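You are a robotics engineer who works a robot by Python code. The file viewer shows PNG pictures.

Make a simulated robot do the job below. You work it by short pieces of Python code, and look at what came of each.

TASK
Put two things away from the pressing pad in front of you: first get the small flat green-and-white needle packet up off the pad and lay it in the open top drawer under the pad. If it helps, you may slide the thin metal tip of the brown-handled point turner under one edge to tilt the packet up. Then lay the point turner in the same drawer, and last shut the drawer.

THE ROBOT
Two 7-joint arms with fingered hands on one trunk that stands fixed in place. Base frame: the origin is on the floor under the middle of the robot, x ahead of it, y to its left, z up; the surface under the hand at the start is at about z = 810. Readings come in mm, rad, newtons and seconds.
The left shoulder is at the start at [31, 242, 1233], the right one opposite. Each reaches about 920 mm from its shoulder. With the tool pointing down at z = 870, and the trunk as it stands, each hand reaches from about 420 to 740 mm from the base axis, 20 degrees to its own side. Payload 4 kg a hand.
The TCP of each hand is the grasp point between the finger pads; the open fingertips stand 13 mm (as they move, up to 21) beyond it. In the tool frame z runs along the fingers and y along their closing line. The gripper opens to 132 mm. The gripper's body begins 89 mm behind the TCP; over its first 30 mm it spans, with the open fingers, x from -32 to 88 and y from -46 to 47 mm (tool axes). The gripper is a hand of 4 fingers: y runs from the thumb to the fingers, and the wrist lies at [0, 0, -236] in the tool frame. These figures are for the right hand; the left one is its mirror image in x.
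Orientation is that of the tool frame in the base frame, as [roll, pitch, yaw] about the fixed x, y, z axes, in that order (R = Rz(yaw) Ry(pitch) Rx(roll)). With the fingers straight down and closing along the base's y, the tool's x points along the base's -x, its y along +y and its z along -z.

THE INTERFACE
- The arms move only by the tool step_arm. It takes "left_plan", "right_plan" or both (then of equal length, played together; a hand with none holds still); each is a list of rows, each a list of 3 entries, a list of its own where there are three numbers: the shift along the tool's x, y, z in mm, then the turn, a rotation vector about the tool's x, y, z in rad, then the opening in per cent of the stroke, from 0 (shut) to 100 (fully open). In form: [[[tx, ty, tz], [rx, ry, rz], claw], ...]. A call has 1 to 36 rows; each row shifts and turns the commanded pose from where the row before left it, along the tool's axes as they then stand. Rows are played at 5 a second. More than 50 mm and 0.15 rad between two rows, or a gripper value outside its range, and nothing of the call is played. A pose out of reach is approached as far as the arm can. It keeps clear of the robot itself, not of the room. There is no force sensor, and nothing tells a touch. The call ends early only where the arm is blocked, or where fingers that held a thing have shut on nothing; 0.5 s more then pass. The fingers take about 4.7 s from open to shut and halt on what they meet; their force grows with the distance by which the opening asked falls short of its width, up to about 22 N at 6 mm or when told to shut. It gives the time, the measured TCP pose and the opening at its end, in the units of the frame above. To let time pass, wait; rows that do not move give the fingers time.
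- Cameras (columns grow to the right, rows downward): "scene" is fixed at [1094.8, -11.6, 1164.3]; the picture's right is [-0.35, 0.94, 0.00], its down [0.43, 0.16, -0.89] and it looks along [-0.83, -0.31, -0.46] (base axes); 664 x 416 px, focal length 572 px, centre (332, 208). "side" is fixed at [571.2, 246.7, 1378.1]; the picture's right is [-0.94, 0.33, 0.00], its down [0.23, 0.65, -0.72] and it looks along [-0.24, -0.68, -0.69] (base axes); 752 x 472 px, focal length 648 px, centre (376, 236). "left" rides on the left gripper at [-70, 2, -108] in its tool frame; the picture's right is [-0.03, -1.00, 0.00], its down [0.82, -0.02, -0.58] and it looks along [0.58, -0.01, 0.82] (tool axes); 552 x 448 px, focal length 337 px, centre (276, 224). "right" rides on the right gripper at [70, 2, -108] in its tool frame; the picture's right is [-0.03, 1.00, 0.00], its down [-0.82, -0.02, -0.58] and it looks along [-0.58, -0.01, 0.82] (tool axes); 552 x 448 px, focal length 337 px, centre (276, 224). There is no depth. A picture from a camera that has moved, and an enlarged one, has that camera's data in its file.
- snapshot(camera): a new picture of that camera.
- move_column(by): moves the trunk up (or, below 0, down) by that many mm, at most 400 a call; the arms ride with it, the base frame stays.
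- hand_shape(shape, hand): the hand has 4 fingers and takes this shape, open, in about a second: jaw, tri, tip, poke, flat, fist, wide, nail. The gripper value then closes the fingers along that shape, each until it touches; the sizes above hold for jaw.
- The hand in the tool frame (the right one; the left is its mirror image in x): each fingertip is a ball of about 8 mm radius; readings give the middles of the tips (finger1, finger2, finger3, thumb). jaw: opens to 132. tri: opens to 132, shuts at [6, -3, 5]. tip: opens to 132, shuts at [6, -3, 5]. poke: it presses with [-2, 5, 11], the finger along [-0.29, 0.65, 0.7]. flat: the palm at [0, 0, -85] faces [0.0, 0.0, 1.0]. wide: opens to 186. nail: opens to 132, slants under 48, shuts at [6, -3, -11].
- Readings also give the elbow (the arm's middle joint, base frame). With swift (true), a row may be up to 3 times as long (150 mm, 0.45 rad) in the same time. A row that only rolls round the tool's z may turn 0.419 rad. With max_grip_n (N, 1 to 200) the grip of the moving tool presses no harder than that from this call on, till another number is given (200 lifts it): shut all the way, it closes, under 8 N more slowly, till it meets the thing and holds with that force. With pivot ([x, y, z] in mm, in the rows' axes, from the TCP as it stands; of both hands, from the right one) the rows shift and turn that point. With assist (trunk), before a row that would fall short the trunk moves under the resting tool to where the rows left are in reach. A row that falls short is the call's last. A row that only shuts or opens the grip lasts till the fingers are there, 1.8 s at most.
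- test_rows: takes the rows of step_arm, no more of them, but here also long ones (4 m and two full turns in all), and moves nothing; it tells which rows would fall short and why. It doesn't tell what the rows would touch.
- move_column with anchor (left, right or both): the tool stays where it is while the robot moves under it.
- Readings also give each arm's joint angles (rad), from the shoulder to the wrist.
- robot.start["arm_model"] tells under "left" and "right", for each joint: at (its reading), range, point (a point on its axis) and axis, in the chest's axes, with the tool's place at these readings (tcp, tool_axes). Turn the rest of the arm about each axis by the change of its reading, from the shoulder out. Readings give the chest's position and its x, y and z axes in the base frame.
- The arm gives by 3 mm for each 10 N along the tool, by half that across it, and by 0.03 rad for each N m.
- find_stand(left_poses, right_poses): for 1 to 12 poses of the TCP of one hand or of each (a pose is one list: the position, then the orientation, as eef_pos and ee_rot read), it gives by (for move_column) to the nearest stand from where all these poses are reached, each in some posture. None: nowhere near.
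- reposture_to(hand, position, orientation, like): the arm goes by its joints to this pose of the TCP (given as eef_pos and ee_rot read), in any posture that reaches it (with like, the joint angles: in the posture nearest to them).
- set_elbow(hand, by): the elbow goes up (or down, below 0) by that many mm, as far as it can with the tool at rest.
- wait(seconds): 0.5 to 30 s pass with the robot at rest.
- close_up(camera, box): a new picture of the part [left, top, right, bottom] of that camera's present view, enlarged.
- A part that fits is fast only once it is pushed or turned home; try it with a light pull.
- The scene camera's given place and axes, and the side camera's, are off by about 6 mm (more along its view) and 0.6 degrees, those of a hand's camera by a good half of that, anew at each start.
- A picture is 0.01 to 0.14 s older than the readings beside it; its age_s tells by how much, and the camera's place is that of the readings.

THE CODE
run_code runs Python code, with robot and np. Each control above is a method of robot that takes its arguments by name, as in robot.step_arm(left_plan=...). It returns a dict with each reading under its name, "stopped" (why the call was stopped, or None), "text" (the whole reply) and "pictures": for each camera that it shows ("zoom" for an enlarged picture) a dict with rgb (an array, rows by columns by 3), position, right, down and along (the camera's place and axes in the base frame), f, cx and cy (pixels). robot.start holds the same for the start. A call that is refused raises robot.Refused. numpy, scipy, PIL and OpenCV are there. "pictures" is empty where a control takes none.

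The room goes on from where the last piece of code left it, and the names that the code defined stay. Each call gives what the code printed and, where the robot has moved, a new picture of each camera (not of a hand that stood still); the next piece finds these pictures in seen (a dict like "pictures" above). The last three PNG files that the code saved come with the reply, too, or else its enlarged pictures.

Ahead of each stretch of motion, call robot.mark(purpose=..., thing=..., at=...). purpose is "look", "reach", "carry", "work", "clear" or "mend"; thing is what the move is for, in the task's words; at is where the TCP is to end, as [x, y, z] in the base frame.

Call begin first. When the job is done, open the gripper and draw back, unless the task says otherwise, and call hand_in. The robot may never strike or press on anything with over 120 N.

Request:
begin()

```text
The code runs in /workdir/runs/start0.
t: 0.0
left_eef_pos: [325.1, -25.1, 832.0]
left_ee_rot: [-3.141, -0.001, 3.141]
left_grip_width: 131.8
left_shape: jaw
left_fingertips: [[-18.9, 74.5, 4.9], [17.8, 74.1, 4.7], [18.5, -74.3, 4.1], [-17.6, -74.2, 4.3]]
left_joint angles: [1.255, 0.248, -1.712, 1.967, -1.981, 1.501, 0.188]
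left_elbow: [359.3, 300.6, 1102.7]
right_eef_pos: [197.4, -740.6, 875.5]
right_ee_rot: [3.141, -0.001, -3.141]
right_grip_width: 132.1
right_shape: jaw
right_fingertips: [[17.7, 74.3, 5.4], [-17.2, 73.7, 5.0], [-18.4, -73.8, 4.1], [18.7, -74.5, 5.2]]
right_joint angles: [-0.712, 1.0, 0.963, 1.508, 1.159, -1.656, -2.091]
right_elbow: [-69.8, -554.8, 1099.4]
trunk travel left (down, up): [-459.0, 296.0]
chest position: [12.5, 0.2, 1232.2]
chest axes: [[0.999, 0.0001, -0.0438], [-0.0001, 1.0, 0.0001], [0.0438, -0.0001, 0.999]]
at 0 s; pictures: scene, right, left, side
```

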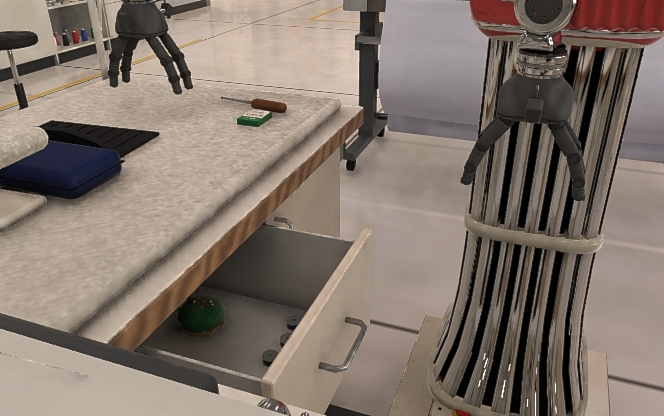

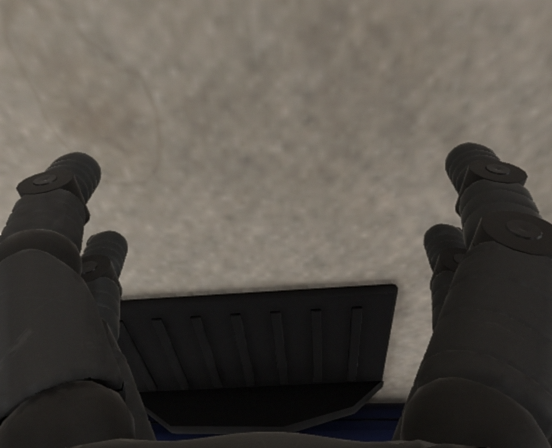

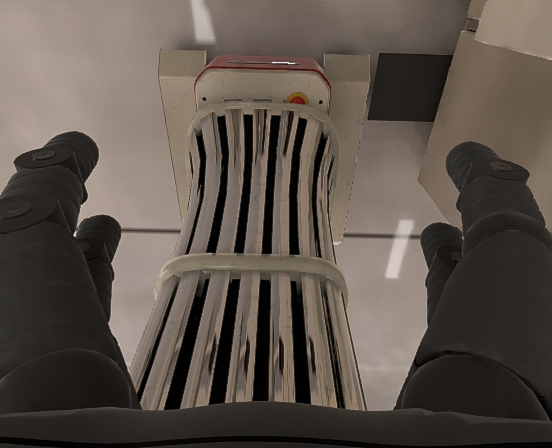

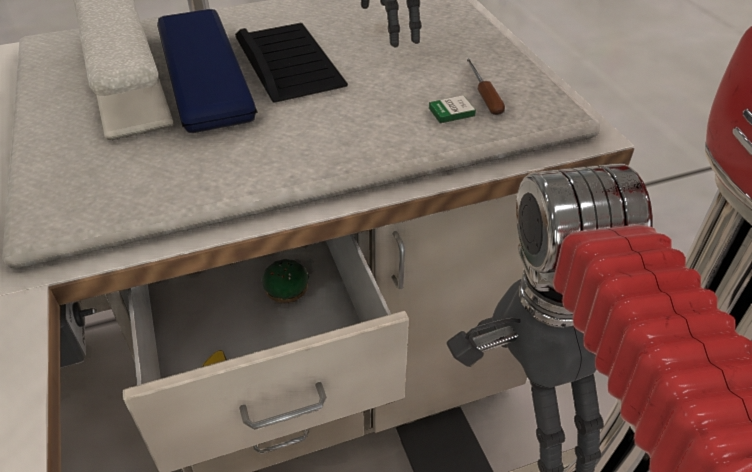

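```python
import json
from PIL import Image
S=robot.start
print(S.keys())
for k,v in S['pictures'].items():
    print(k,{a:(b if a!='rgb' else b.shape) for a,b in v.items()})
print(S['arm_model'])
z1=robot.close_up(camera='side',box=[410,45,530,135])
z2=robot.close_up(camera='scene',box=[205,75,305,140])
print(z1['text'])
for z in (z1,z2): print({a:(b if a!='rgb' else b.shape) for a,b in z['pictures']['zoom'].items()})
```

```text
dict_keys(['stopped', 'text', 't', 'left_eef_pos', 'left_ee_rot', 'left_grip_width', 'left_shape', 'left_fingertips', 'left_joint angles', 'left_elbow', 'right_eef_pos', 'right_ee_rot', 'right_grip_width', 'right_shape', 'right_fingertips', 'right_joint angles', 'right_elbow', 'trunk travel left (down, up)', 'chest position', 'chest axes', 'pictures', 'arm_model'])
scene {'position': array([1094.8,  -11.6, 1164.3]), 'right': array([-0.353 ,  0.9356,  0.    ]), 'down': array([ 0.4339,  0.1637, -0.8859]), 'along': array([-0.8289, -0.3127, -0.4638]), 'f': 571.5, 'cx': 332.0, 'cy': 208.0, 'age_s': 0.133, 'rgb': (416, 664, 3)}
right {'position': array([ 126.7, -738.6,  982.8]), 'right': array([0.0252, 0.9997, 0.001 ]), 'down': array([ 0.8162, -0.0211,  0.5773]), 'along': array([ 0.5772, -0.0137, -0.8165]), 'f': 337.2, 'cx': 276.0, 'cy': 224.0, 'age_s': 0.115, 'rgb': (448, 552, 3)}
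left {'position': array([393.7, -23.5, 940.8]), 'right': array([ 2.330e-02, -9.998e-01, -3.000e-04]), 'down': array([-0.8157, -0.0191,  0.5781]), 'along': array([-0.578 , -0.0133, -0.8159]), 'f': 337.2, 'cx': 276.0, 'cy': 224.0, 'age_s': 0.113, 'rgb': (448, 552, 3)}
side {'position': array([ 571.2,  246.7, 1378.1]), 'right': array([-0.9426,  0.334 ,  0.    ]), 'down': array([ 0.2314,  0.6531, -0.7211]), 'along': array([-0.2409, -0.6797, -0.6928]), 'f': 648.4, 'cx': 376.0, 'cy': 236.0, 'age_s': 0.118, 'rgb': (472, 752, 3)}
{'left': {'at': [1.25472, 0.24714, -1.71217, 1.96611, -1.98165, 1.50168, 0.18762], 'range': [[-1.15192, 2.96706], [-0.40143, 2.56563], [-2.56563, 2.56563], [0.03491, 2.51327], [-2.86234, 2.86234], [-2.00713, 2.00713], [-3.00197, 3.00197]], 'point': [[19.3, 170.5, 1.5], [19.3, 242.5, 1.5], [117.1, 268.4, -30.5], [351.0, 299.4, -111.4], [360.3, 192.5, -130.5], [319.7, -25.0, -147.6], [322.1, -25.0, -202.6]], 'axis': [[0.0, -1.0, 0.0001], [0.3104, 0.0001, 0.9506], [-0.9217, -0.2446, 0.301], [-0.3401, 0.1366, -0.9304], [0.1829, 0.9801, 0.0771], [0.9815, -0.1866, 0.0431], [-0.0438, 0.0001, 0.999]], 'slides': [False, False, False, False, False, False, False], 'tcp': [330.1, -25.0, -383.7], 'tool_axes': [[-0.999, 0.0, -0.0438], [0.0, 1.0, -0.0001], [0.0438, -0.0001, -0.999]]}, 'right': {'at': [-0.71297, 1.00095, 0.9629, 1.50744, 1.15925, -1.65667, -2.09073], 'range': [[-1.15192, 2.96706], [-0.40143, 2.56563], [-2.56563, 2.56563], [0.03491, 2.51327], [-2.86234, 2.86234], [-2.00713, 2.00713], [-3.00197, 3.00197]], 'point': [[19.3, -170.3, 1.5], [19.3, -242.3, 1.5], [-18.1, -331.6, -41.8], [-78.1, -553.7, -138.2], [-0.9, -630.5, -138.2], [190.0, -740.4, -110.8], [192.4, -740.4, -165.7]], 'axis': [[0.0, -1.0, 0.0001], [-0.7568, 0.0, 0.6537], [-0.3527, -0.842, -0.4082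], [-0.3068, -0.3081, 0.9005], [0.8599, -0.4953, 0.1235], [-0.4966, -0.8677, -0.0218], [0.0438, 0.0001, -0.999]], 'slides': [False, False, False, False, False, False, False], 'tcp': [200.3, -740.4, -346.9], 'tool_axes': [[-0.999, 0.0003, -0.0438], [0.0003, 1.0, 0.0001], [0.0438, 0.0001, -0.999]]}}
5.24 times; it has an f, cx and cy of its own
{'position': array([ 571.2,  246.7, 1378.1]), 'right': array([-0.9426,  0.334 ,  0.    ]), 'down': array([ 0.2314,  0.6531, -0.7211]), 'along': array([-0.2409, -0.6797, -0.6928]), 'f': 3400.5, 'cx': -117.0, 'cy': 1001.7, 'age_s': 0.118, 'rgb': (472, 752, 3)}
{'position': array([1094.8,  -11.6, 1164.3]), 'right': array([-0.353 ,  0.9356,  0.    ]), 'down': array([ 0.4339,  0.1637, -0.8859]), 'along': array([-0.8289, -0.3127, -0.4638]), 'f': 3657.4, 'cx': 824.8, 'cy': 851.2, 'age_s': 0.133, 'rgb': (416, 664, 3)}
at 0 s; pictures: 002_zoom.png, 003_zoom.png
```

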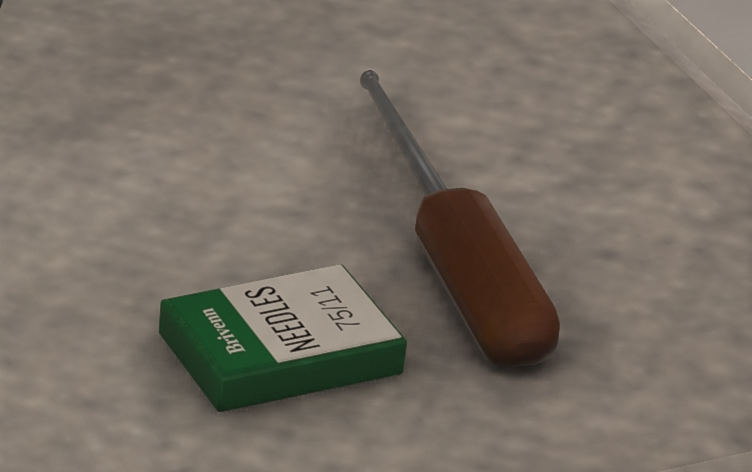

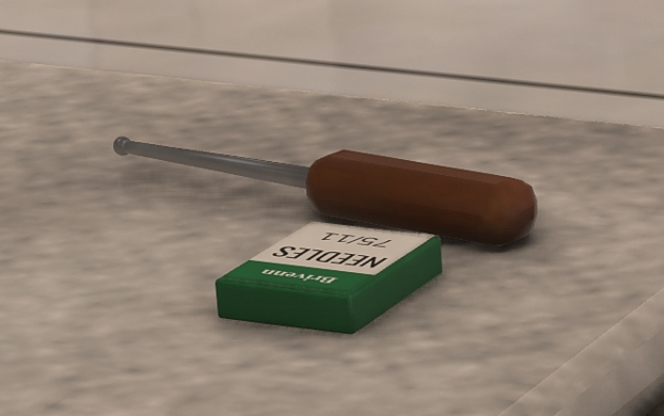

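```python
from scipy.spatial.transform import Rotation as Rot
np.set_printoptions(precision=3,suppress=True)
def ray(p,uv):
    d=p['along']+p['right']*(uv[0]-p['cx'])/p['f']+p['down']*(uv[1]-p['cy'])/p['f']
    return np.array(p['position'],float),d/np.linalg.norm(d)
def tri(*obs):
    A=np.zeros((3,3));b=np.zeros(3);rs=[]
    for p,uv in obs:
        o,d=ray(p,uv);M=np.eye(3)-np.outer(d,d);A+=M;b+=M@o;rs.append((o,M))
    x=np.linalg.solve(A,b)
    return x,[round(float(np.linalg.norm(M@(x-o))),1) for o,M in rs]
def onz(p,uv,z):
    o,d=ray(p,uv);return o+d*(z-o[2])/d[2]
def proj(p,x):
    v=np.array(x,float)-p['position'];a=v@p['along']
    return np.array([p['cx']+p['f']*(v@p['right'])/a,p['cy']+p['f']*(v@p['down'])/a])
ps=z1['pictures']['zoom'];pc=z2['pictures']['zoom']
pts={'A':((160,300),(216,279)),'B':((343,264),(306,222)),'C':((406,339),(440,236)),'D':((221,378),(351,294)),'Db':((220,411),(352,334)),'Ab':((160,333),(219,317)),'Cb':((404,372),(442,272)),'tip':((369,79),(121,146)),'neck':((438,194),(309,177))}
for k,(a,b) in pts.items(): print(k,*tri((ps,a),(pc,b)),onz(ps,a,810),onz(pc,b,810))
z3=robot.close_up(camera='side',box=[100,220,440,472])
z4=robot.close_up(camera='scene',box=[110,200,400,416])
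z5=robot.close_up(camera='side',box=[340,0,460,70])
```

```text
A [ 203.107 -541.664  824.295] [7.4, 7.4] [ 189.578 -575.439  810.   ] [ 181.789 -549.856  810.   ]
B [ 142.091 -544.503  822.562] [7.2, 7.2] [ 127.824 -575.426  810.   ] [ 123.731 -550.428  810.   ]
C [ 143.477 -498.669  824.02 ] [7.5, 7.5] [ 127.878 -530.567  810.   ] [ 121.505 -505.337  810.   ]
D [ 202.719 -497.841  824.618] [7.1, 7.1] [ 189.081 -529.924  810.   ] [ 179.756 -505.976  810.   ]
Db [ 201.541 -499.083  812.113] [7.3, 7.3] [ 196.318 -514.102  810.   ] [ 210.811 -489.685  810.   ]
Ab [ 202.119 -542.297  812.291] [7.4, 7.4] [ 196.74  -558.463  810.   ] [ 211.389 -532.425  810.   ]
Cb [ 142.59  -499.047  812.331] [7.4, 7.4] [ 136.269 -514.603  810.   ] [ 152.205 -489.703  810.   ]
tip [  86.608 -642.348  821.734] [8.7, 8.7] [  70.213 -677.987  810.   ] [  73.406 -645.626  810.   ]
neck [  99.016 -567.166  823.34 ] [9.0, 9.0] [  81.33  -603.306  810.   ] [  81.871 -571.443  810.   ]
at 0 s; pictures: 004_zoom.png, 005_zoom.png, 006_zoom.png
```

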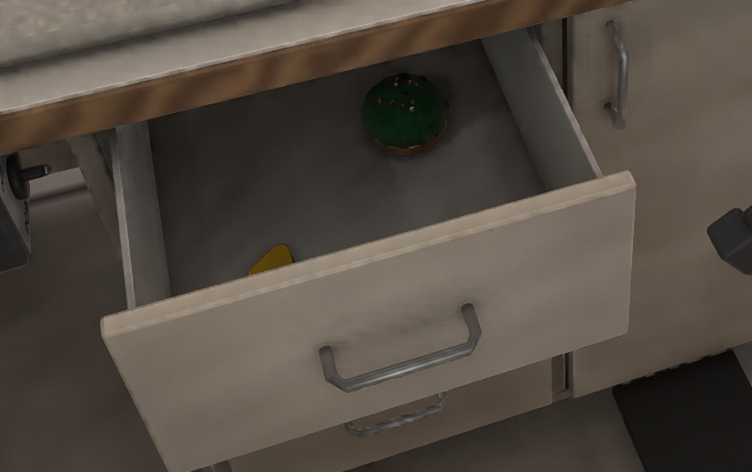

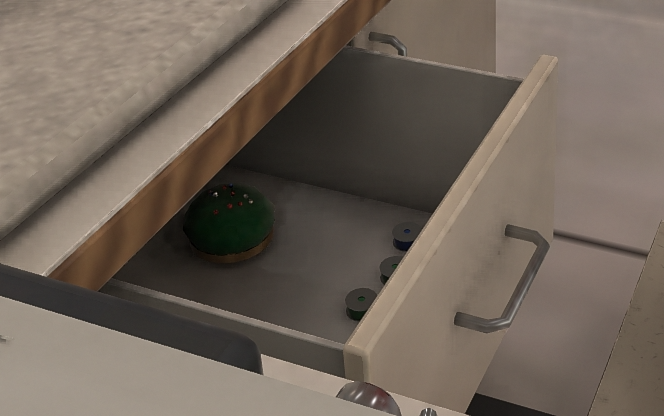

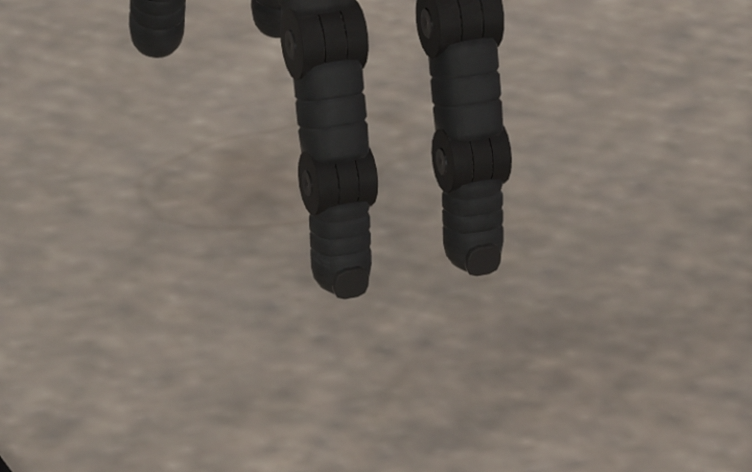

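```python
def Rm(r): return Rot.from_euler('xyz',r).as_matrix()
def tipsW(r,h): return np.array(r[h+'_eef_pos'])+np.array(r[h+'_fingertips'])@Rm(r[h+'_ee_rot']).T
z6=robot.close_up(camera='scene',box=[95,30,205,100])
z7=robot.close_up(camera='scene',box=[445,120,605,220])
import cv2
def show(p,pts,name,rad=None):
    im=np.ascontiguousarray(p['rgb'].copy())
    im=(255*(im/255.)**0.7).astype(np.uint8)
    for x in pts:
        u=proj(p,x); r=3 if rad is None else int(rad*p['f']/((np.array(x)-p['position'])@p['along']))
        cv2.circle(im,(int(round(u[0])),int(round(u[1]))),max(r,1),(255,0,0),1)
    Image.fromarray(im).save(name)
tr=tipsW(S,'right');tl=tipsW(S,'left')
print(tr,tl)
show(z5['pictures']['zoom'],tr,'a.png',8);show(z6['pictures']['zoom'],tr,'b.png',8);show(z7['pictures']['zoom'],tl,'c.png',8)
for z,t in ((z5,tr),(z6,tr),(z7,tl)): print([proj(z['pictures']['zoom'],x) for x in t])
```

```text
[[ 179.651 -666.307  870.162]
 [ 214.551 -666.887  870.526]
 [ 215.84  -814.387  871.338]
 [ 178.739 -815.108  870.275]] [[344.039  49.386 827.037]
 [307.339  49.008 827.274]
 [306.552 -99.391 827.963]
 [342.652 -99.313 827.726]]
[array([469.864, 257.713]), array([344.747, 276.715]), array([157.381,  40.846]), array([278.788,  24.524])]
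[array([519.562, 305.249]), array([454.624, 331.63 ]), array([ 71.49 , 286.715]), array([145.098, 262.645])]
[array([536.502, 312.657]), array([535.602, 266.085]), array([ 86.796, 200.104]), array([ 70.112, 240.667])]
at 0 s; pictures: a.png, b.png, c.png
```

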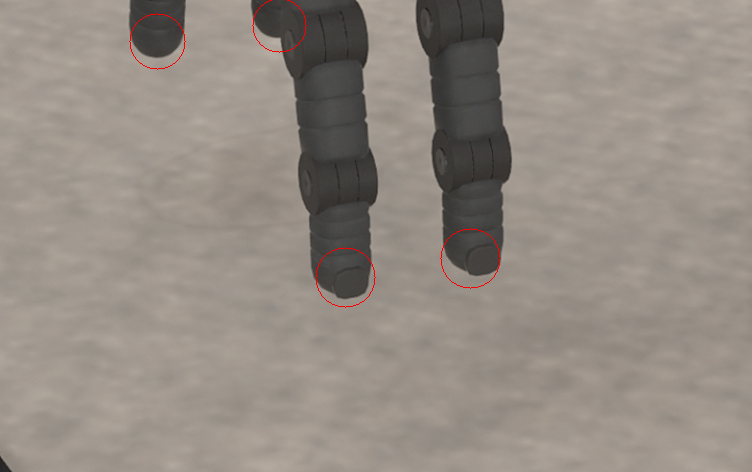

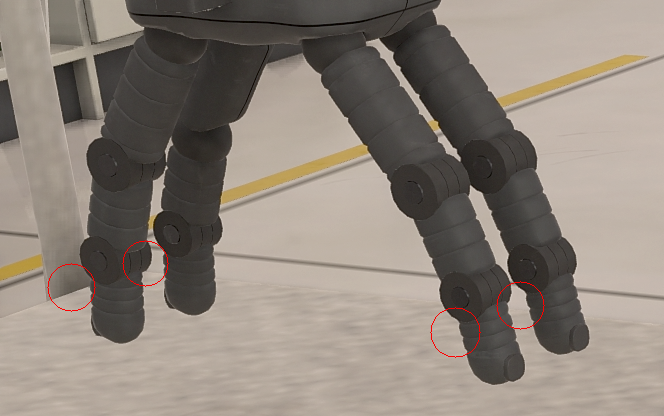

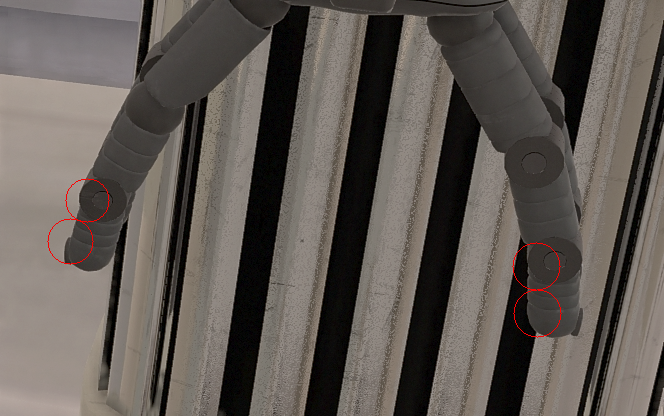

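```python
from scipy.optimize import least_squares
Z=lambda z:z['pictures']['zoom']
def corr(p,c):
    q=dict(p);R=Rot.from_rotvec(c[3:6]).as_matrix()
    q['position']=p['position']+c[:3]
    for k in('right','down','along'):q[k]=R@p[k]
    return q
known=[('side',Z(z5),tr[i],uv) for i,uv in enumerate([(472,246),(341,268),(157,30),(277,11)])]
known+=[('scene',Z(z6),tr[i],uv) for i,uv in enumerate([(562,329),(496,358),(119,318),(190,290)])]
known+=[('scene',Z(z7),tl[0],(552,313)),('scene',Z(z7),tl[3],(90,249))]
pairs={k:((ps,a),(pc,b)) for k,(a,b) in pts.items() if k!='neck'}
for k,a,b in [('fo+',(104,335),(365,351)),('fi+',(101,318),(346,346)),('fi-',(629,171),(541,55)),('fo-',(636,183),(558,58)),('h+',(325,352),(458,319)),('h-',(467,309),(508,231))]:
    pairs[k]=((Z(z3),a),(Z(z4),b))
def res(v):
    C={'side':v[:6],'scene':v[6:]};r=[]
    for c in C.values(): r+=list(c[:3]/5)+list(c[3:]/0.008)
    for n,p,x,uv in known:
        q=corr(p,C[n]);r+=list((proj(q,x)-uv)/p['f']*1100/1.0)
    for (p,a),(q,b) in pairs.values():
        p2=corr(p,C['side']);q2=corr(q,C['scene']);o1,d1=ray(p2,a);o2,d2=ray(q2,b);n=np.cross(d1,d2);n/=np.linalg.norm(n);r.append((o1-o2)@n/1.0)
    return np.array(r)
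sol=least_squares(res,np.zeros(12),x_scale=[5,5,5,.01,.01,.01]*2);print(sol.x,sol.fun)
CS=lambda p:corr(p,sol.x[:6]);CC=lambda p:corr(p,sol.x[6:])
for k,((p,a),(q,b)) in pairs.items(): print(k,*tri((CS(p),a),(CC(q),b)))
for k,a,b in [('neck',(440,197),(309,177)),('butt',(530,347),(536,214))]: print(k,*tri((CS(ps),a),(CC(pc),b)))
for k,a,b in [('cushion top',(403,93),(231,194)),('hbar+',(346,385),(503,324)),('hbar-',(468,348),(544,246)),('wall- front',(600,177),(521,80))]: print(k,*tri((CS(Z(z3)),a),(CC(Z(z4)),b)))
```

```text
[-0.695 -0.88  -1.767  0.    -0.004 -0.002  8.622  1.889  3.367 -0.01
  0.001  0.005] [-0.139 -0.176 -0.353  0.008 -0.547 -0.246  1.724  0.378  0.673 -1.247
  0.146  0.684 -0.664 -0.146  0.865 -0.791 -0.407 -0.044  0.031  0.52
 -0.518  0.663  0.26  -0.119 -0.061 -0.661  0.25   0.516  0.497  1.079
 -0.305 -1.038 -0.137  0.822 -0.297 -0.102 -0.381 -0.14  -0.146 -0.338
  0.478 -0.711  0.996 -1.445  0.536  0.302]
A [ 200.709 -551.857  822.852] [0.1, 0.1]
B [ 139.357 -554.592  821.183] [0.4, 0.4]
C [ 140.954 -507.962  822.639] [0.1, 0.1]
D [ 200.538 -507.206  823.202] [0.1, 0.1]
Db [ 199.326 -508.576  810.53 ] [0.2, 0.2]
Ab [ 199.705 -552.591  810.693] [0.1, 0.1]
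Cb [ 140.059 -508.425  810.813] [0.1, 0.1]
tip [  82.86  -654.342  820.296] [0.2, 0.2]
fo+ [ 707.606 -232.982  728.962] [0.2, 0.2]
fi+ [ 708.306 -244.613  729.889] [0.4, 0.4]
fi- [ 357.97  -246.532  726.351] [0.5, 0.5]
fo- [ 358.037 -232.937  727.256] [0.7, 0.7]
h+ [ 584.36  -229.627  646.07 ] [0.3, 0.3]
h- [ 483.978 -229.956  645.505] [0.2, 0.2]
neck [  95.016 -577.859  821.216] [0.5, 0.5]
butt [ 108.89  -491.096  822.336] [0.8, 0.8]
cushion top [ 471.469 -484.306  605.771] [0.3, 0.3]
hbar+ [ 576.176 -200.77   644.35 ] [0.2, 0.2]
hbar- [ 492.007 -199.187  646.349] [0.0, 0.0]
wall- front [ 374.29  -258.886  710.38 ] [0.8, 0.8]
at 0 s; pictures: none, as the robot has not moved
```

```python
def onp(p,uv,ax,val):
    o,d=ray(p,uv);return o+d*(val-o[ax])/d[ax]
sd=CS(S['pictures']['side']);sc=CC(S['pictures']['scene'])
print('corner-',tri((sd,(633,149)),(sc,(363,107))))
print('corner+',tri((sd,(50,287)),(sc,(109,342))))
s3=CS(Z(z3));s4=CC(Z(z4))
for uv in [(235,165),(430,212)]: print('floor',onp(s4,uv,0,378))
for uv in [(350,47),(520,81)]: print('wall top',onp(s4,uv,0,378))
for uv in [(483,42),(545,190)]: print('floor side',onp(s3,uv,0,378),onp(s3,uv,2,565))
for uv in [(150,122),(171,294)]: print('floor side +',onp(s3,uv,0,688),onp(s3,uv,2,565))
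for uv in [(407,232),(394,266),(361,299)]: print('bobbin',onp(s4,uv,2,576))
for uv in [(287,245),(250,272),(294,262)]: print('chalk',onp(s3,uv,2,570))
print('cush',onp(s3,(405,118),2,582),onp(s4,(228,228),2,582))
for uv in [(0,151),(680,0)]: print('under edge',onp(s3,uv,1,-410))
z8=robot.close_up(camera='scene',box=[235,290,325,380])
z9=robot.close_up(camera='side',box=[140,235,390,390])
for z,n in((z8,'a.png'),(z9,'b.png')): show(Z(z),[],n)
```

```text
corner- (array([ -73.462, -389.15 ,  779.456]), [2.4, 2.4])
corner+ (array([ 769.045, -379.682,  788.883]), [0.1, 0.1])
floor [ 378.    -545.019  558.851]
floor [ 378.    -342.129  557.141]
wall top [ 378.    -411.286  713.294]
wall top [ 378.    -257.902  711.051]
floor side [ 378.    -564.115  563.306] [ 378.401 -562.427  565.   ]
floor side [ 378.    -379.066  556.816] [ 379.922 -372.826  565.   ]
floor side + [ 688.    -567.813  562.834] [ 687.687 -565.646  565.   ]
floor side + [ 688.    -364.09   578.283] [ 689.956 -374.241  565.   ]
bobbin [ 432.413 -339.299  576.   ]
bobbin [ 475.875 -331.198  576.   ]
bobbin [ 520.322 -338.906  576.   ]
chalk [ 595.59  -386.301  570.   ]
chalk [ 627.838 -370.171  570.   ]
chalk [ 593.219 -367.862  570.   ]
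cush [ 473.91  -477.408  582.   ] [ 487.037 -480.258  582.   ]
under edge [ 765.513 -410.     728.429]
under edge [ 248.711 -410.     710.337]
at 0 s; pictures: a.png, b.png
```

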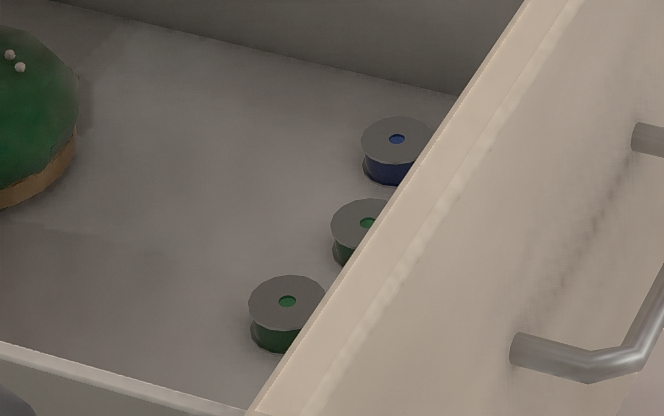

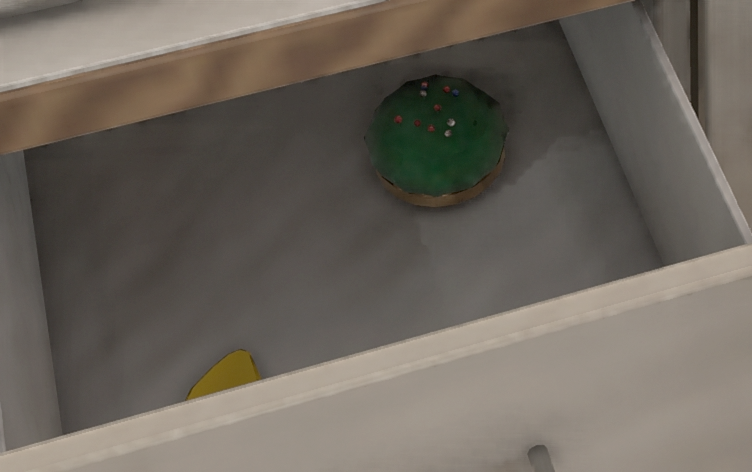

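```python
def line2(p,a1,a2,q,b1,b2,xs):
    o1,d1=ray(p,a1);_,d2=ray(p,a2);n1=np.cross(d1,d2)
    o2,e1=ray(q,b1);_,e2=ray(q,b2);n2=np.cross(e1,e2)
    return [np.linalg.solve(np.array([n1,n2,[1,0,0]]),[n1@o1,n2@o2,x]) for x in xs]
print('top edge',line2(s3,(0,114),(510,0),s4,(47,276),(350,0),[400,550,700]))
print('bot edge',line2(s3,(0,153),(680,0),s4,(98,291),(391,0),[400,550,700]))
za=robot.close_up(camera='scene',box=[440,0,640,130])
zb=robot.close_up(camera='side',box=[430,150,752,420])
zc=robot.close_up(camera='side',box=[310,195,450,335])
for z,n in((za,'a.png'),(zb,'b.png'),(zc,'c.png')): show(Z(z),[],n)
pi=np.pi
for P in ([[170,-530,818,pi,0,pi]],[[102,-535,820,pi,0,pi+1.41]],[[102,-535,820,pi,0,pi-1.73]],[[640,-310,570,pi,0,pi]],[[555,-305,570,pi,0,pi]],[[170,-530,818,pi,0,pi],[102,-535,820,pi,0,pi+1.41],[640,-310,570,pi,0,pi],[640,-310,850,pi,0,pi]]):
    print(robot.find_stand(right_poses=P)['text'])
```

```text
top edge [array([ 400.   , -434.503,  731.888]), array([ 550.   , -400.936,  766.822]), array([ 700.   , -367.368,  801.756])]
bot edge [array([ 400.   , -454.045,  671.016]), array([ 550.   , -412.703,  717.057]), array([ 700.   , -371.361,  763.097])]
by: 0.0
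by: 0.0
by: 0.0
by: -400.0
by: -200.0
by: -300.0
at 0 s; pictures: scene, side, a.png, b.png, c.png
```

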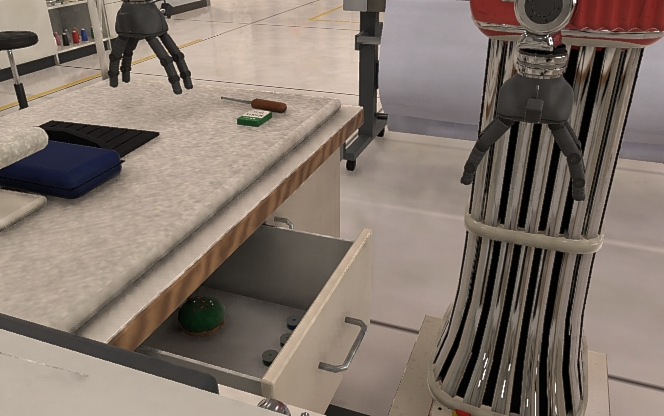

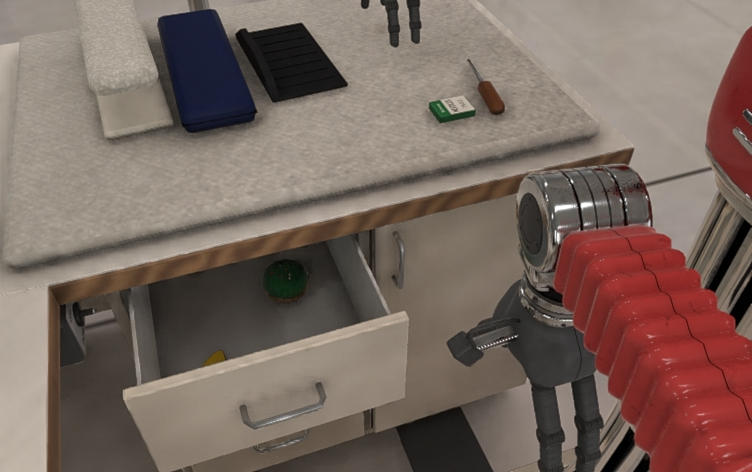

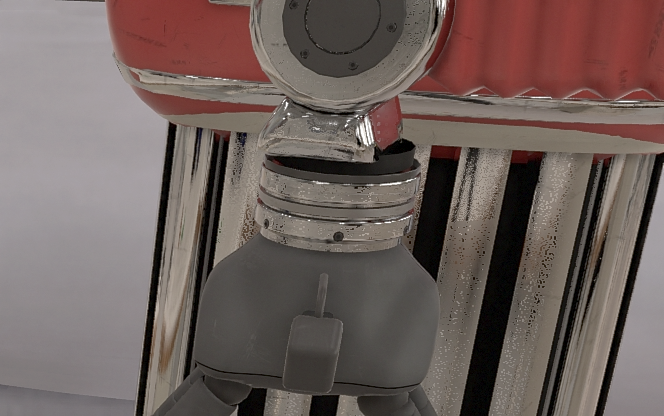

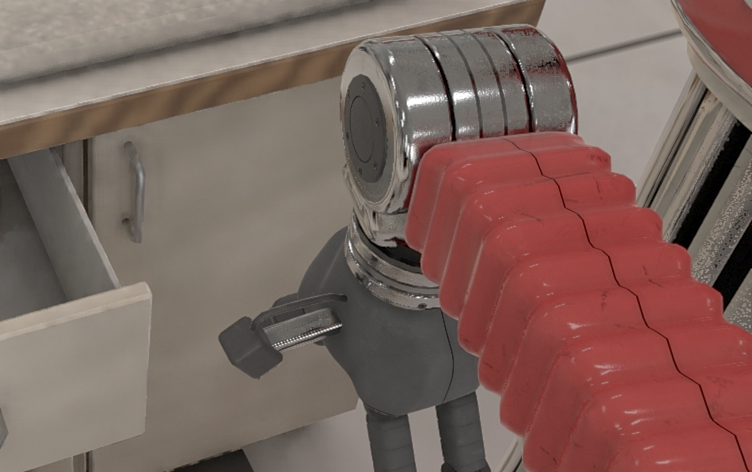

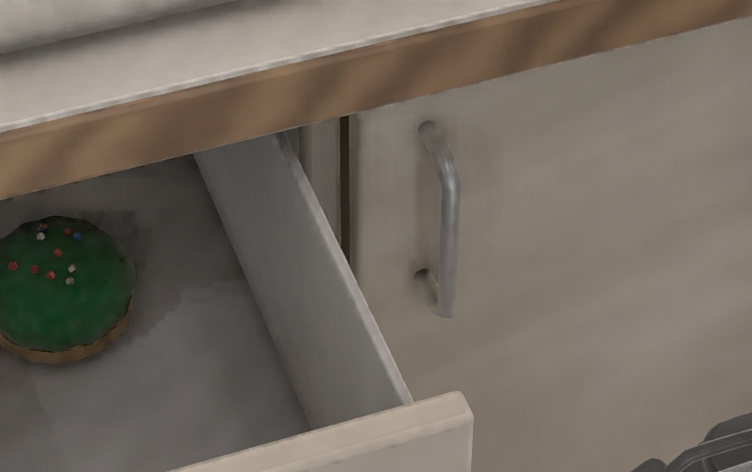

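```python
zz=[robot.close_up(camera='side',box=[570,110,696,189]),robot.close_up(camera='scene',box=[300,80,411,150]),
    robot.close_up(camera='side',box=[0,245,126,324]),robot.close_up(camera='scene',box=[60,305,171,375]),
    robot.close_up(camera='side',box=[335,215,461,294]),robot.close_up(camera='scene',box=[235,190,346,260])]
for i,n in enumerate(['a.png','b.png','c.png']):
    im=np.zeros((472+416,752,3),np.uint8);im[:472]=Z(zz[2*i])['rgb'];im[472:,:664]=Z(zz[2*i+1])['rgb'];Image.fromarray(im).save(n)
```

```text
at 0 s; pictures: a.png, b.png, c.png
```

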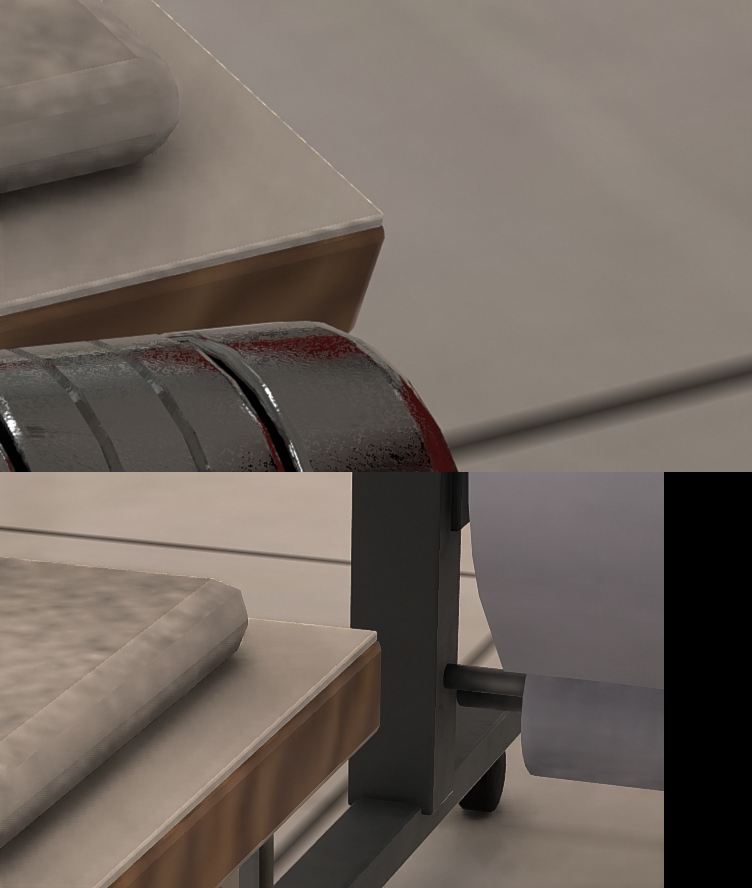

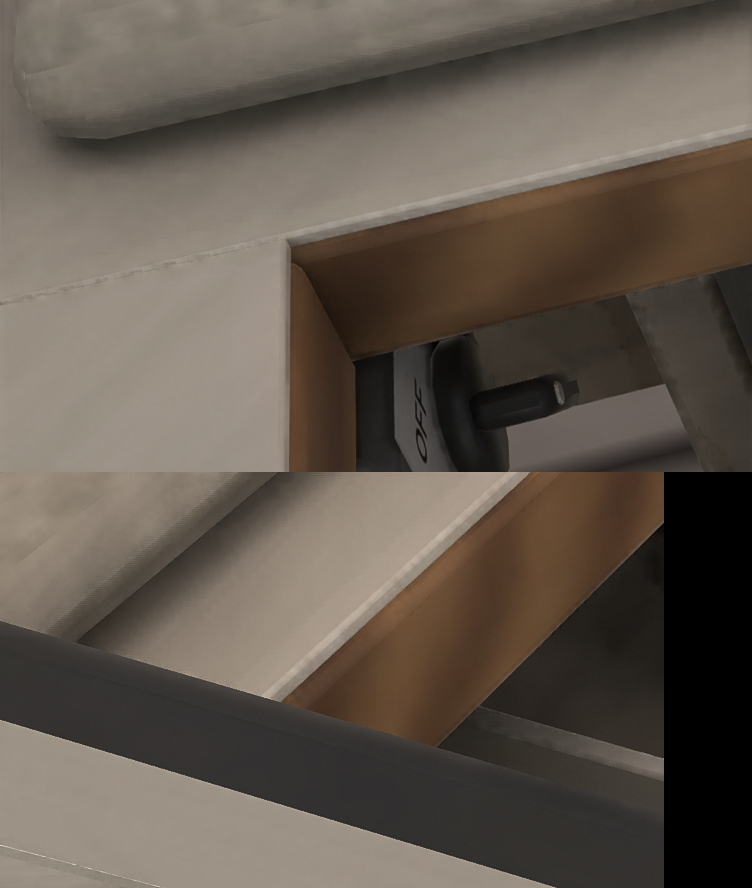

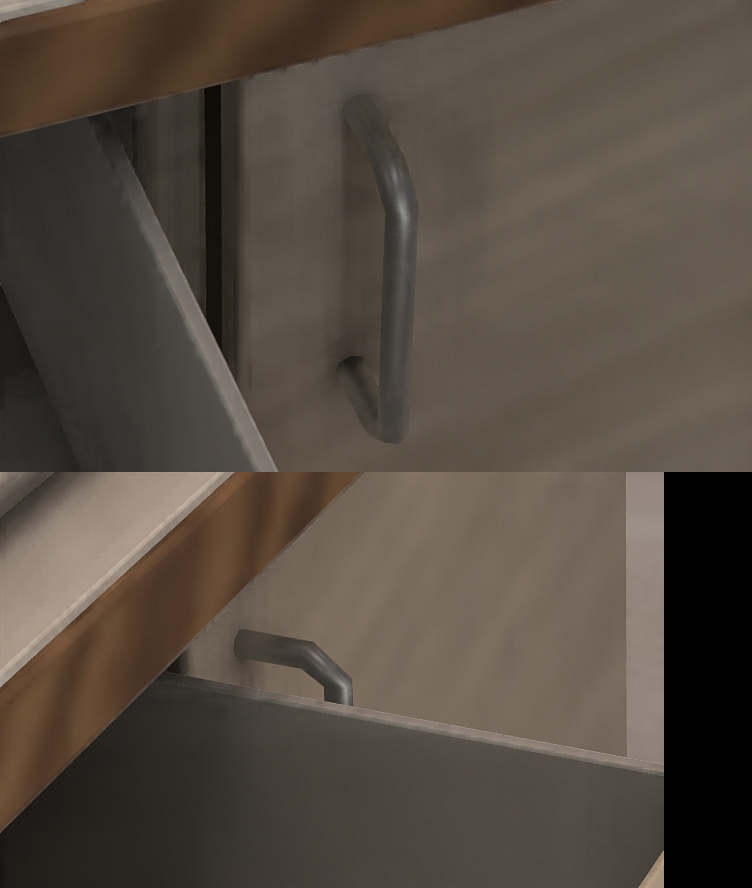

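```python
print('corner',tri((CS(Z(zz[0])),(383,217)),(CC(Z(zz[1])),(376,160))))
print('door mount',tri((CS(Z(zz[4])),(359,107)),(CC(Z(zz[5])),(239,171))))
for z in (780,785,790): print(onp(CS(Z(zz[2])),(289,241),2,z),onp(CS(Z(zz[0])),(383,217),2,z),onp(CC(Z(zz[1])),(376,160),2,z),onp(CC(Z(zz[3])),(272,227),2,z))
print('bottom',onp(CS(Z(zz[2])),(355,361),1,-384),onp(CC(Z(zz[1])),(378,260),1,-384))
a=CC(Z(za))
for uv in [(196,350),(440,330),(250,10),(447,20),(340,112),(260,195),(417,200),(320,385)]: print(uv,onp(a,uv,0,325),onp(a,uv,0,375))
def rows_to(p0,R0,way):
    rows=[];p=np.array(p0,float);R=R0
    for q,Q,g in way:
        rows.append([list(map(float,R.T@(np.array(q)-p))),list(map(float,Rot.from_matrix(R.T@Q).as_rotvec())),float(g)]);p=np.array(q,float);R=Q
    return rows
D0=Rm([pi,0,pi])
Rz=lambda d:Rot.from_euler('z',d,degrees=True).as_matrix()
Rx=lambda d:Rot.from_euler('x',d,degrees=True).as_matrix()
Ry=lambda d:Rot.from_euler('y',d,degrees=True).as_matrix()
t=robot.test_rows(right_plan=rows_to(S['right_eef_pos'],Rm(S['right_ee_rot']),[([170,-530,860],D0,50),([170,-530,822],D0,50),([170,-530,880],D0,50),([555,-310,850],D0,50),([555,-310,700],D0,50),([555,-310,570],D0,50)]))
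print({k:v for k,v in t.items() if k!='pictures'})
```

```text
corner (array([ -78.006, -391.975,  779.412]), [0.7, 0.7])
door mount (array([ 300.155, -432.136,  680.23 ]), [0.1, 0.1])
[ 773.878 -392.501  780.   ] [ -76.803 -390.357  780.   ] [ -77.768 -392.345  780.   ] [ 763.892 -390.741  780.   ]
[ 772.172 -387.149  785.   ] [ -71.375 -385.023  785.   ] [ -62.534 -387.41   785.   ] [ 768.272 -385.827  785.   ]
[ 770.467 -381.796  790.   ] [ -65.948 -379.689  790.   ] [ -47.299 -382.475  790.   ] [ 772.651 -380.913  790.   ]
bottom [ 770.78  -384.     749.937] [ -56.436 -384.     748.477]
(196, 350) [325.    -70.53  928.564] [375.    -66.624 943.922]
(440, 330) [325.     22.833 946.693] [375.     20.743 960.887]
(250, 10) [ 325.     -66.67  1065.361] [ 375.     -63.011 1071.932]
(447, 20) [ 325.       4.836 1064.635] [ 375.       3.901 1071.253]
(340, 112) [ 325.     -27.946 1029.081] [ 375.     -26.775 1037.983]
(260, 195) [325.    -53.423 995.001] [ 375.     -50.615 1006.091]
(417, 200) [325.      5.599 997.416] [ 375.       4.616 1008.351]
(320, 385) [325.    -19.066 918.906] [375.    -18.465 934.884]
{'stopped': None, 'text': 'every row is in reach\nright fingertips at the last pose, as now bent (base frame): [[537.0, -236.0, 566.0], [573.0, -236.0, 566.0], [573.0, -384.0, 566.0], [537.0, -384.0, 566.0]]', 'every row is in reach': '', 'right fingertips at the last pose, as now bent (base frame)': [[537.0, -236.0, 566.0], [573.0, -236.0, 566.0], [573.0, -384.0, 566.0], [537.0, -384.0, 566.0]]}
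at 0 s; pictures: scene, side
```

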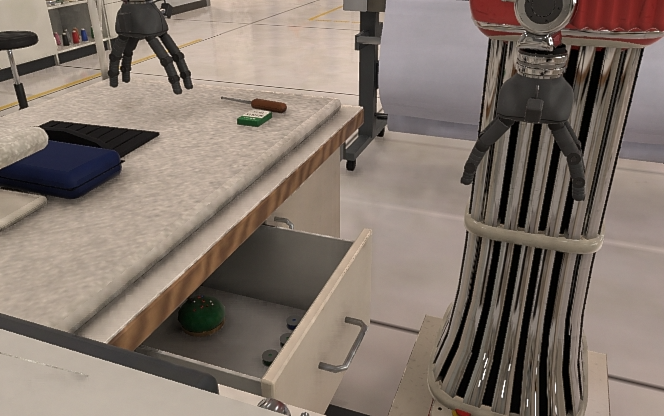

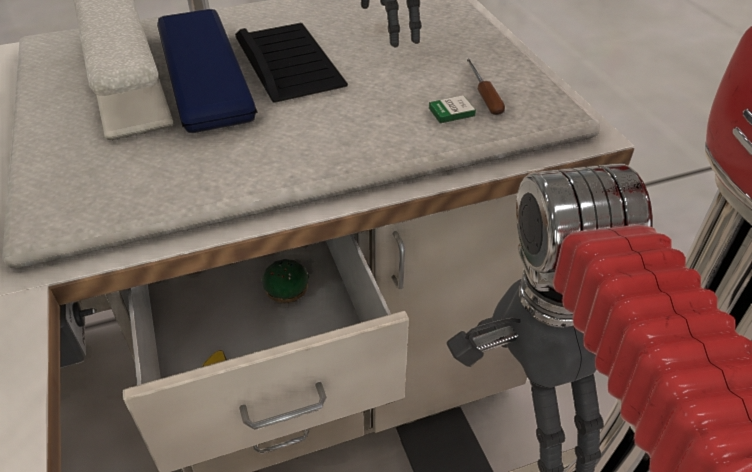

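```python
from scipy.spatial.transform import Slerp
from scipy.interpolate import PchipInterpolator
cmd={h:(np.array(S[h+'_eef_pos'],float),Rm(S[h+'_ee_rot']),100.) for h in('left','right')}
last=S
def ease(n):
    t=np.arange(1,n+1)/n;return 0.5-0.5*np.cos(np.pi*t)
def bez(P,s):
    P=[np.array(p,float) for p in P]
    while len(P)>1:P=[a+(b-a)*s for a,b in zip(P,P[1:])]
    return P[0]
def path(h,ctrl,R1,g1,n,rspan=(0,1),gspan=(0,1),start=None):
    p0,R0,g0=start or cmd[h];P=[p0]+list(ctrl)
    ss=np.linspace(0,1,400);X=np.array([bez(P,s) for s in ss]);L=np.r_[0,np.cumsum(np.linalg.norm(np.diff(X,axis=0),axis=1))]
    rv=Rot.from_matrix(R0.T@R1).as_rotvec();W=[]
    for i,e in enumerate(ease(n)):
        s=np.interp(e*L[-1],L,ss) if L[-1]>1e-6 else e
        t=(i+1)/n
        a=np.clip((t-rspan[0])/(rspan[1]-rspan[0]),0,1);a=0.5*a+0.5*(0.5-0.5*np.cos(np.pi*a))
        b=np.clip((t-gspan[0])/(gspan[1]-gspan[0]),0,1)
        W.append((bez(P,s),R0@Rot.from_rotvec(rv*a).as_matrix(),g0+(g1-g0)*b))
    return W
def rep(r,h):
    print('stopped',r['stopped'],'t',r['t'])
    for k in('eef_pos','ee_rot','grip_width','fingertips','joint angles','elbow'):print(k,r[h+'_'+k])
    print('chest',r.get('chest position'));print('tipsW',tipsW(r,h).round(1).tolist())
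def chk(h,W):
    rows=rows_to(cmd[h][0],cmd[h][1],W)
    print('rows',len(rows),'max step',max(np.linalg.norm(r[0]) for r in rows),'max turn',max(np.linalg.norm(r[1]) for r in rows))
    print(robot.test_rows(**{h+'_plan':rows})['text'])
def go(h,W,**kw):
    global last
    rows=rows_to(cmd[h][0],cmd[h][1],W)
    r=robot.step_arm(**{h+'_plan':rows},**kw);last=r
    cmd[h]=(np.array(W[-1][0],float),W[-1][1],W[-1][2])
    if r['stopped']:
        print(r['text']);cmd[h]=(np.array(r[h+'_eef_pos'],float),Rm(r[h+'_ee_rot']),W[-1][2])
    print('cmd',cmd[h][0]);rep(r,h);return r
robot.mark(purpose='reach',thing='needle packet',at=[170,-530,856])
W=path('right',[[180,-620,880],[170,-535,880],[170,-530,856]],D0,47,13,gspan=(0,0.9))
r=go('right',W)
```

```text
cmd [ 170. -530.  856.]
stopped None t 3.8
eef_pos [168.5, -529.8, 855.6]
ee_rot [3.141, -0.001, -3.141]
grip_width 61.7
fingertips [[17.7, 39.9, 4.3], [-17.9, 38.9, 4.8], [-17.6, -38.8, 5.0], [18.1, -39.3, 4.8]]
joint angles [-0.826, 0.688, 0.874, 2.257, 1.04, -1.752, -1.628]
elbow [-150.7, -484.3, 1052.7]
chest [12.3, 0.3, 1232.2]
tipsW [[150.8, -489.9, 851.3], [186.4, -490.9, 850.8], [186.1, -568.6, 850.6], [150.4, -569.1, 850.8]]
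at 4 s; pictures: scene, right, side
```

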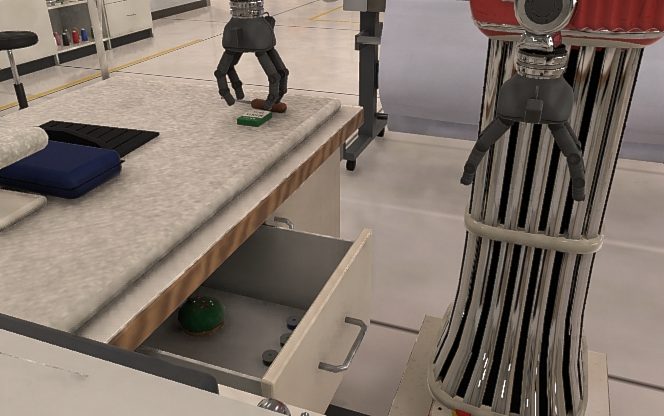

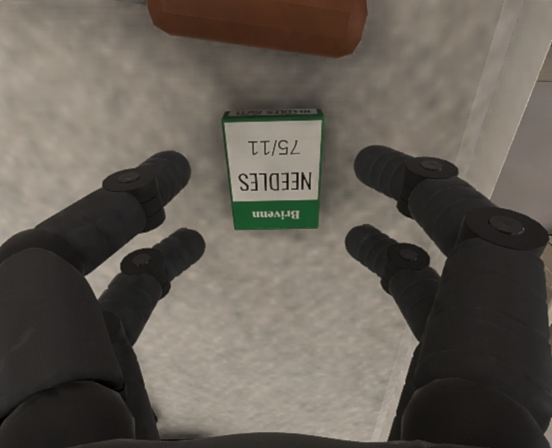

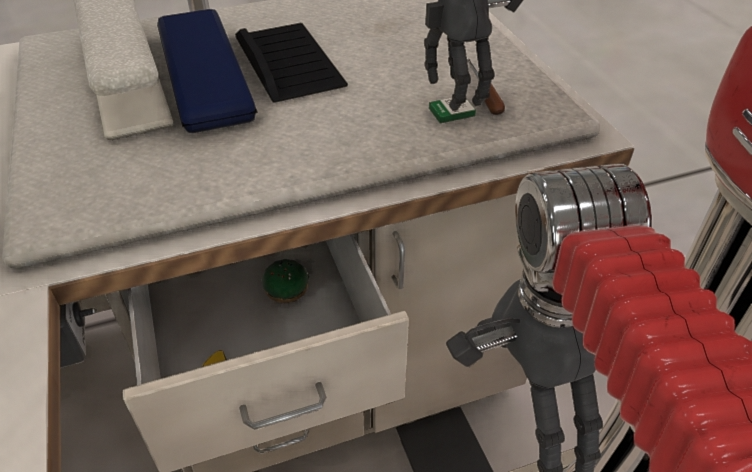

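```python
h1=seen['right']
zh=robot.close_up(camera='right',box=[130,0,420,270])
zs=robot.close_up(camera='scene',box=[200,65,311,135])
zd=robot.close_up(camera='side',box=[400,50,526,129])
t=tipsW(r,'right')
pk=[tri((CS(p),a),(CC(q),b))[0] for k,((p,a),(q,b)) in pairs.items() if k in'ABCD']
show(Z(zh),list(t),'a.png',8);show(CC(Z(zs)),t,'b.png',8);show(CS(Z(zd)),t,'c.png',8)
for uv in [(234,230),(222,117),(324,115),(318,228)]: print(onz(h1,uv,822.5))
print([proj(h1,x) for x in pk])
```

```text
[ 199.706 -552.627  822.5  ]
[ 141.051 -551.85   822.5  ]
[ 141.359 -509.217  822.5  ]
[ 199.572 -509.11   822.5  ]
[array([235.616, 231.954]), array([215.413, 112.181]), array([327.132, 114.101]), array([321.767, 230.266])]
at 4 s; pictures: a.png, b.png, c.png
```

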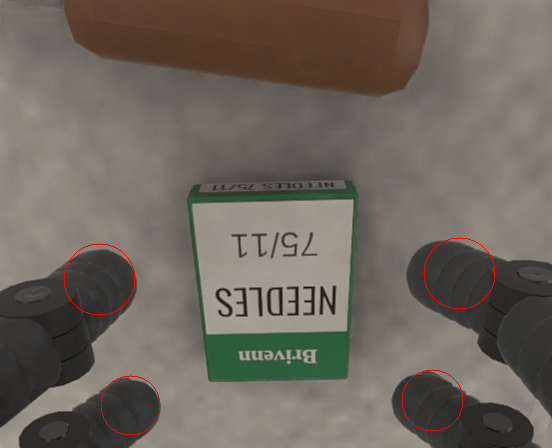

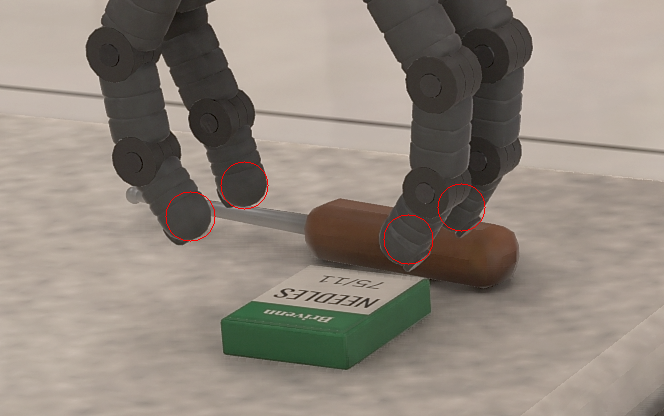

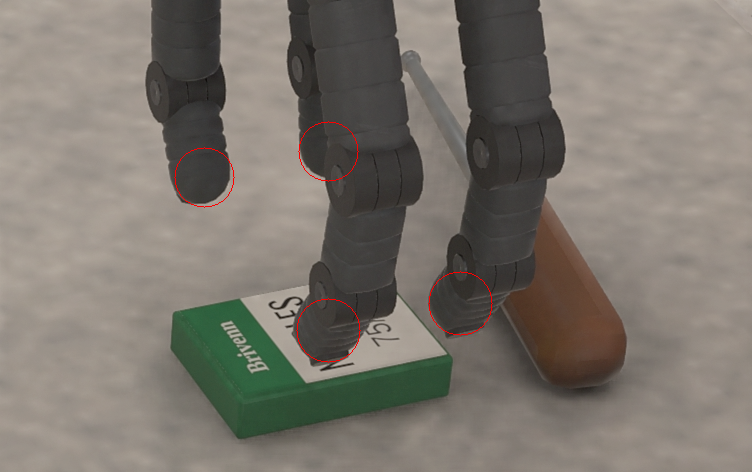

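```python
for k,uv in zip('ABCD',[(208,381),(188,199),(359,196),(350,379)]):
    (p,a),(q,b)=pairs[k];print(k,onz(Z(zh),uv,822.5),tri((CS(p),a),(CC(q),b),(Z(zh),uv)))
for uv in [(86,55),(457,85),(112,160),(452,192),(178,244),(408,270)]: print(uv,onp(CC(Z(zs)),uv,0,195 if uv[1]<200 else 189))
for uv in [(64,0),(75,43),(100,57),(383,97),(415,80),(430,30)]: print(uv,onz(Z(zh),uv,822))
```

```text
A [ 199.453 -552.605  822.5  ] (array([ 199.909, -552.625,  822.282]), [0.4, 0.3, 0.2])
B [ 142.274 -552.022  822.5  ] (array([ 141.729, -552.32 ,  822.642]), [1.1, 1.0, 0.6])
C [ 142.672 -508.727  822.5  ] (array([ 141.722, -508.036,  822.931]), [0.7, 0.5, 1.1])
D [ 199.849 -508.285  822.5  ] (array([ 199.821, -508.043,  822.659]), [0.3, 0.4, 0.3])
(86, 55) [ 195.    -595.437  902.006]
(457, 85) [ 195.    -466.718  903.544]
(112, 160) [ 195.    -589.88   869.054]
(452, 192) [ 195.    -470.382  870.286]
(178, 244) [ 189.    -572.333  841.668]
(408, 270) [ 189.    -490.268  841.738]
(64, 0) [  99.654 -573.22   822.   ]
(75, 43) [ 107.519 -572.752  822.   ]
(100, 57) [ 110.34  -567.841  822.   ]
(383, 97) [ 120.118 -504.436  822.   ]
(415, 80) [ 116.805 -497.48   822.   ]
(430, 30) [ 107.175 -495.344  822.   ]
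at 4 s; pictures: none, as the robot has not moved
```

```python
robot.mark(purpose='reach',thing='needle packet',at=[171,-530,824.5])
W=path('right',[[171.8,-530.4,824.6]],D0,41,6,gspan=(0,0.7))
W+=[(W[-1][0],D0,26)]*2
r=go('right',W,max_grip_n=10)
zs=robot.close_up(camera='scene',box=[200,70,311,140])
zd=robot.close_up(camera='side',box=[400,55,526,134])
```

```text
cmd [ 171.8 -530.4  824.6]
stopped None t 6.6
eef_pos [171.0, -530.4, 825.4]
ee_rot [3.141, -0.002, -3.141]
grip_width 40.7
fingertips [[17.9, 27.9, 5.1], [-18.1, 28.4, 4.9], [-17.7, -28.0, 5.2], [17.8, -27.4, 5.4]]
joint angles [-0.817, 0.677, 0.791, 2.208, 0.981, -1.679, -1.646]
elbow [-151.6, -478.3, 1044.2]
chest [12.4, 0.2, 1232.2]
tipsW [[153.1, -502.5, 820.4], [189.1, -502.0, 820.5], [188.7, -558.4, 820.1], [153.2, -557.8, 820.0]]
at 7 s; pictures: scene, right, side, 035_zoom.png, 036_zoom.png
```

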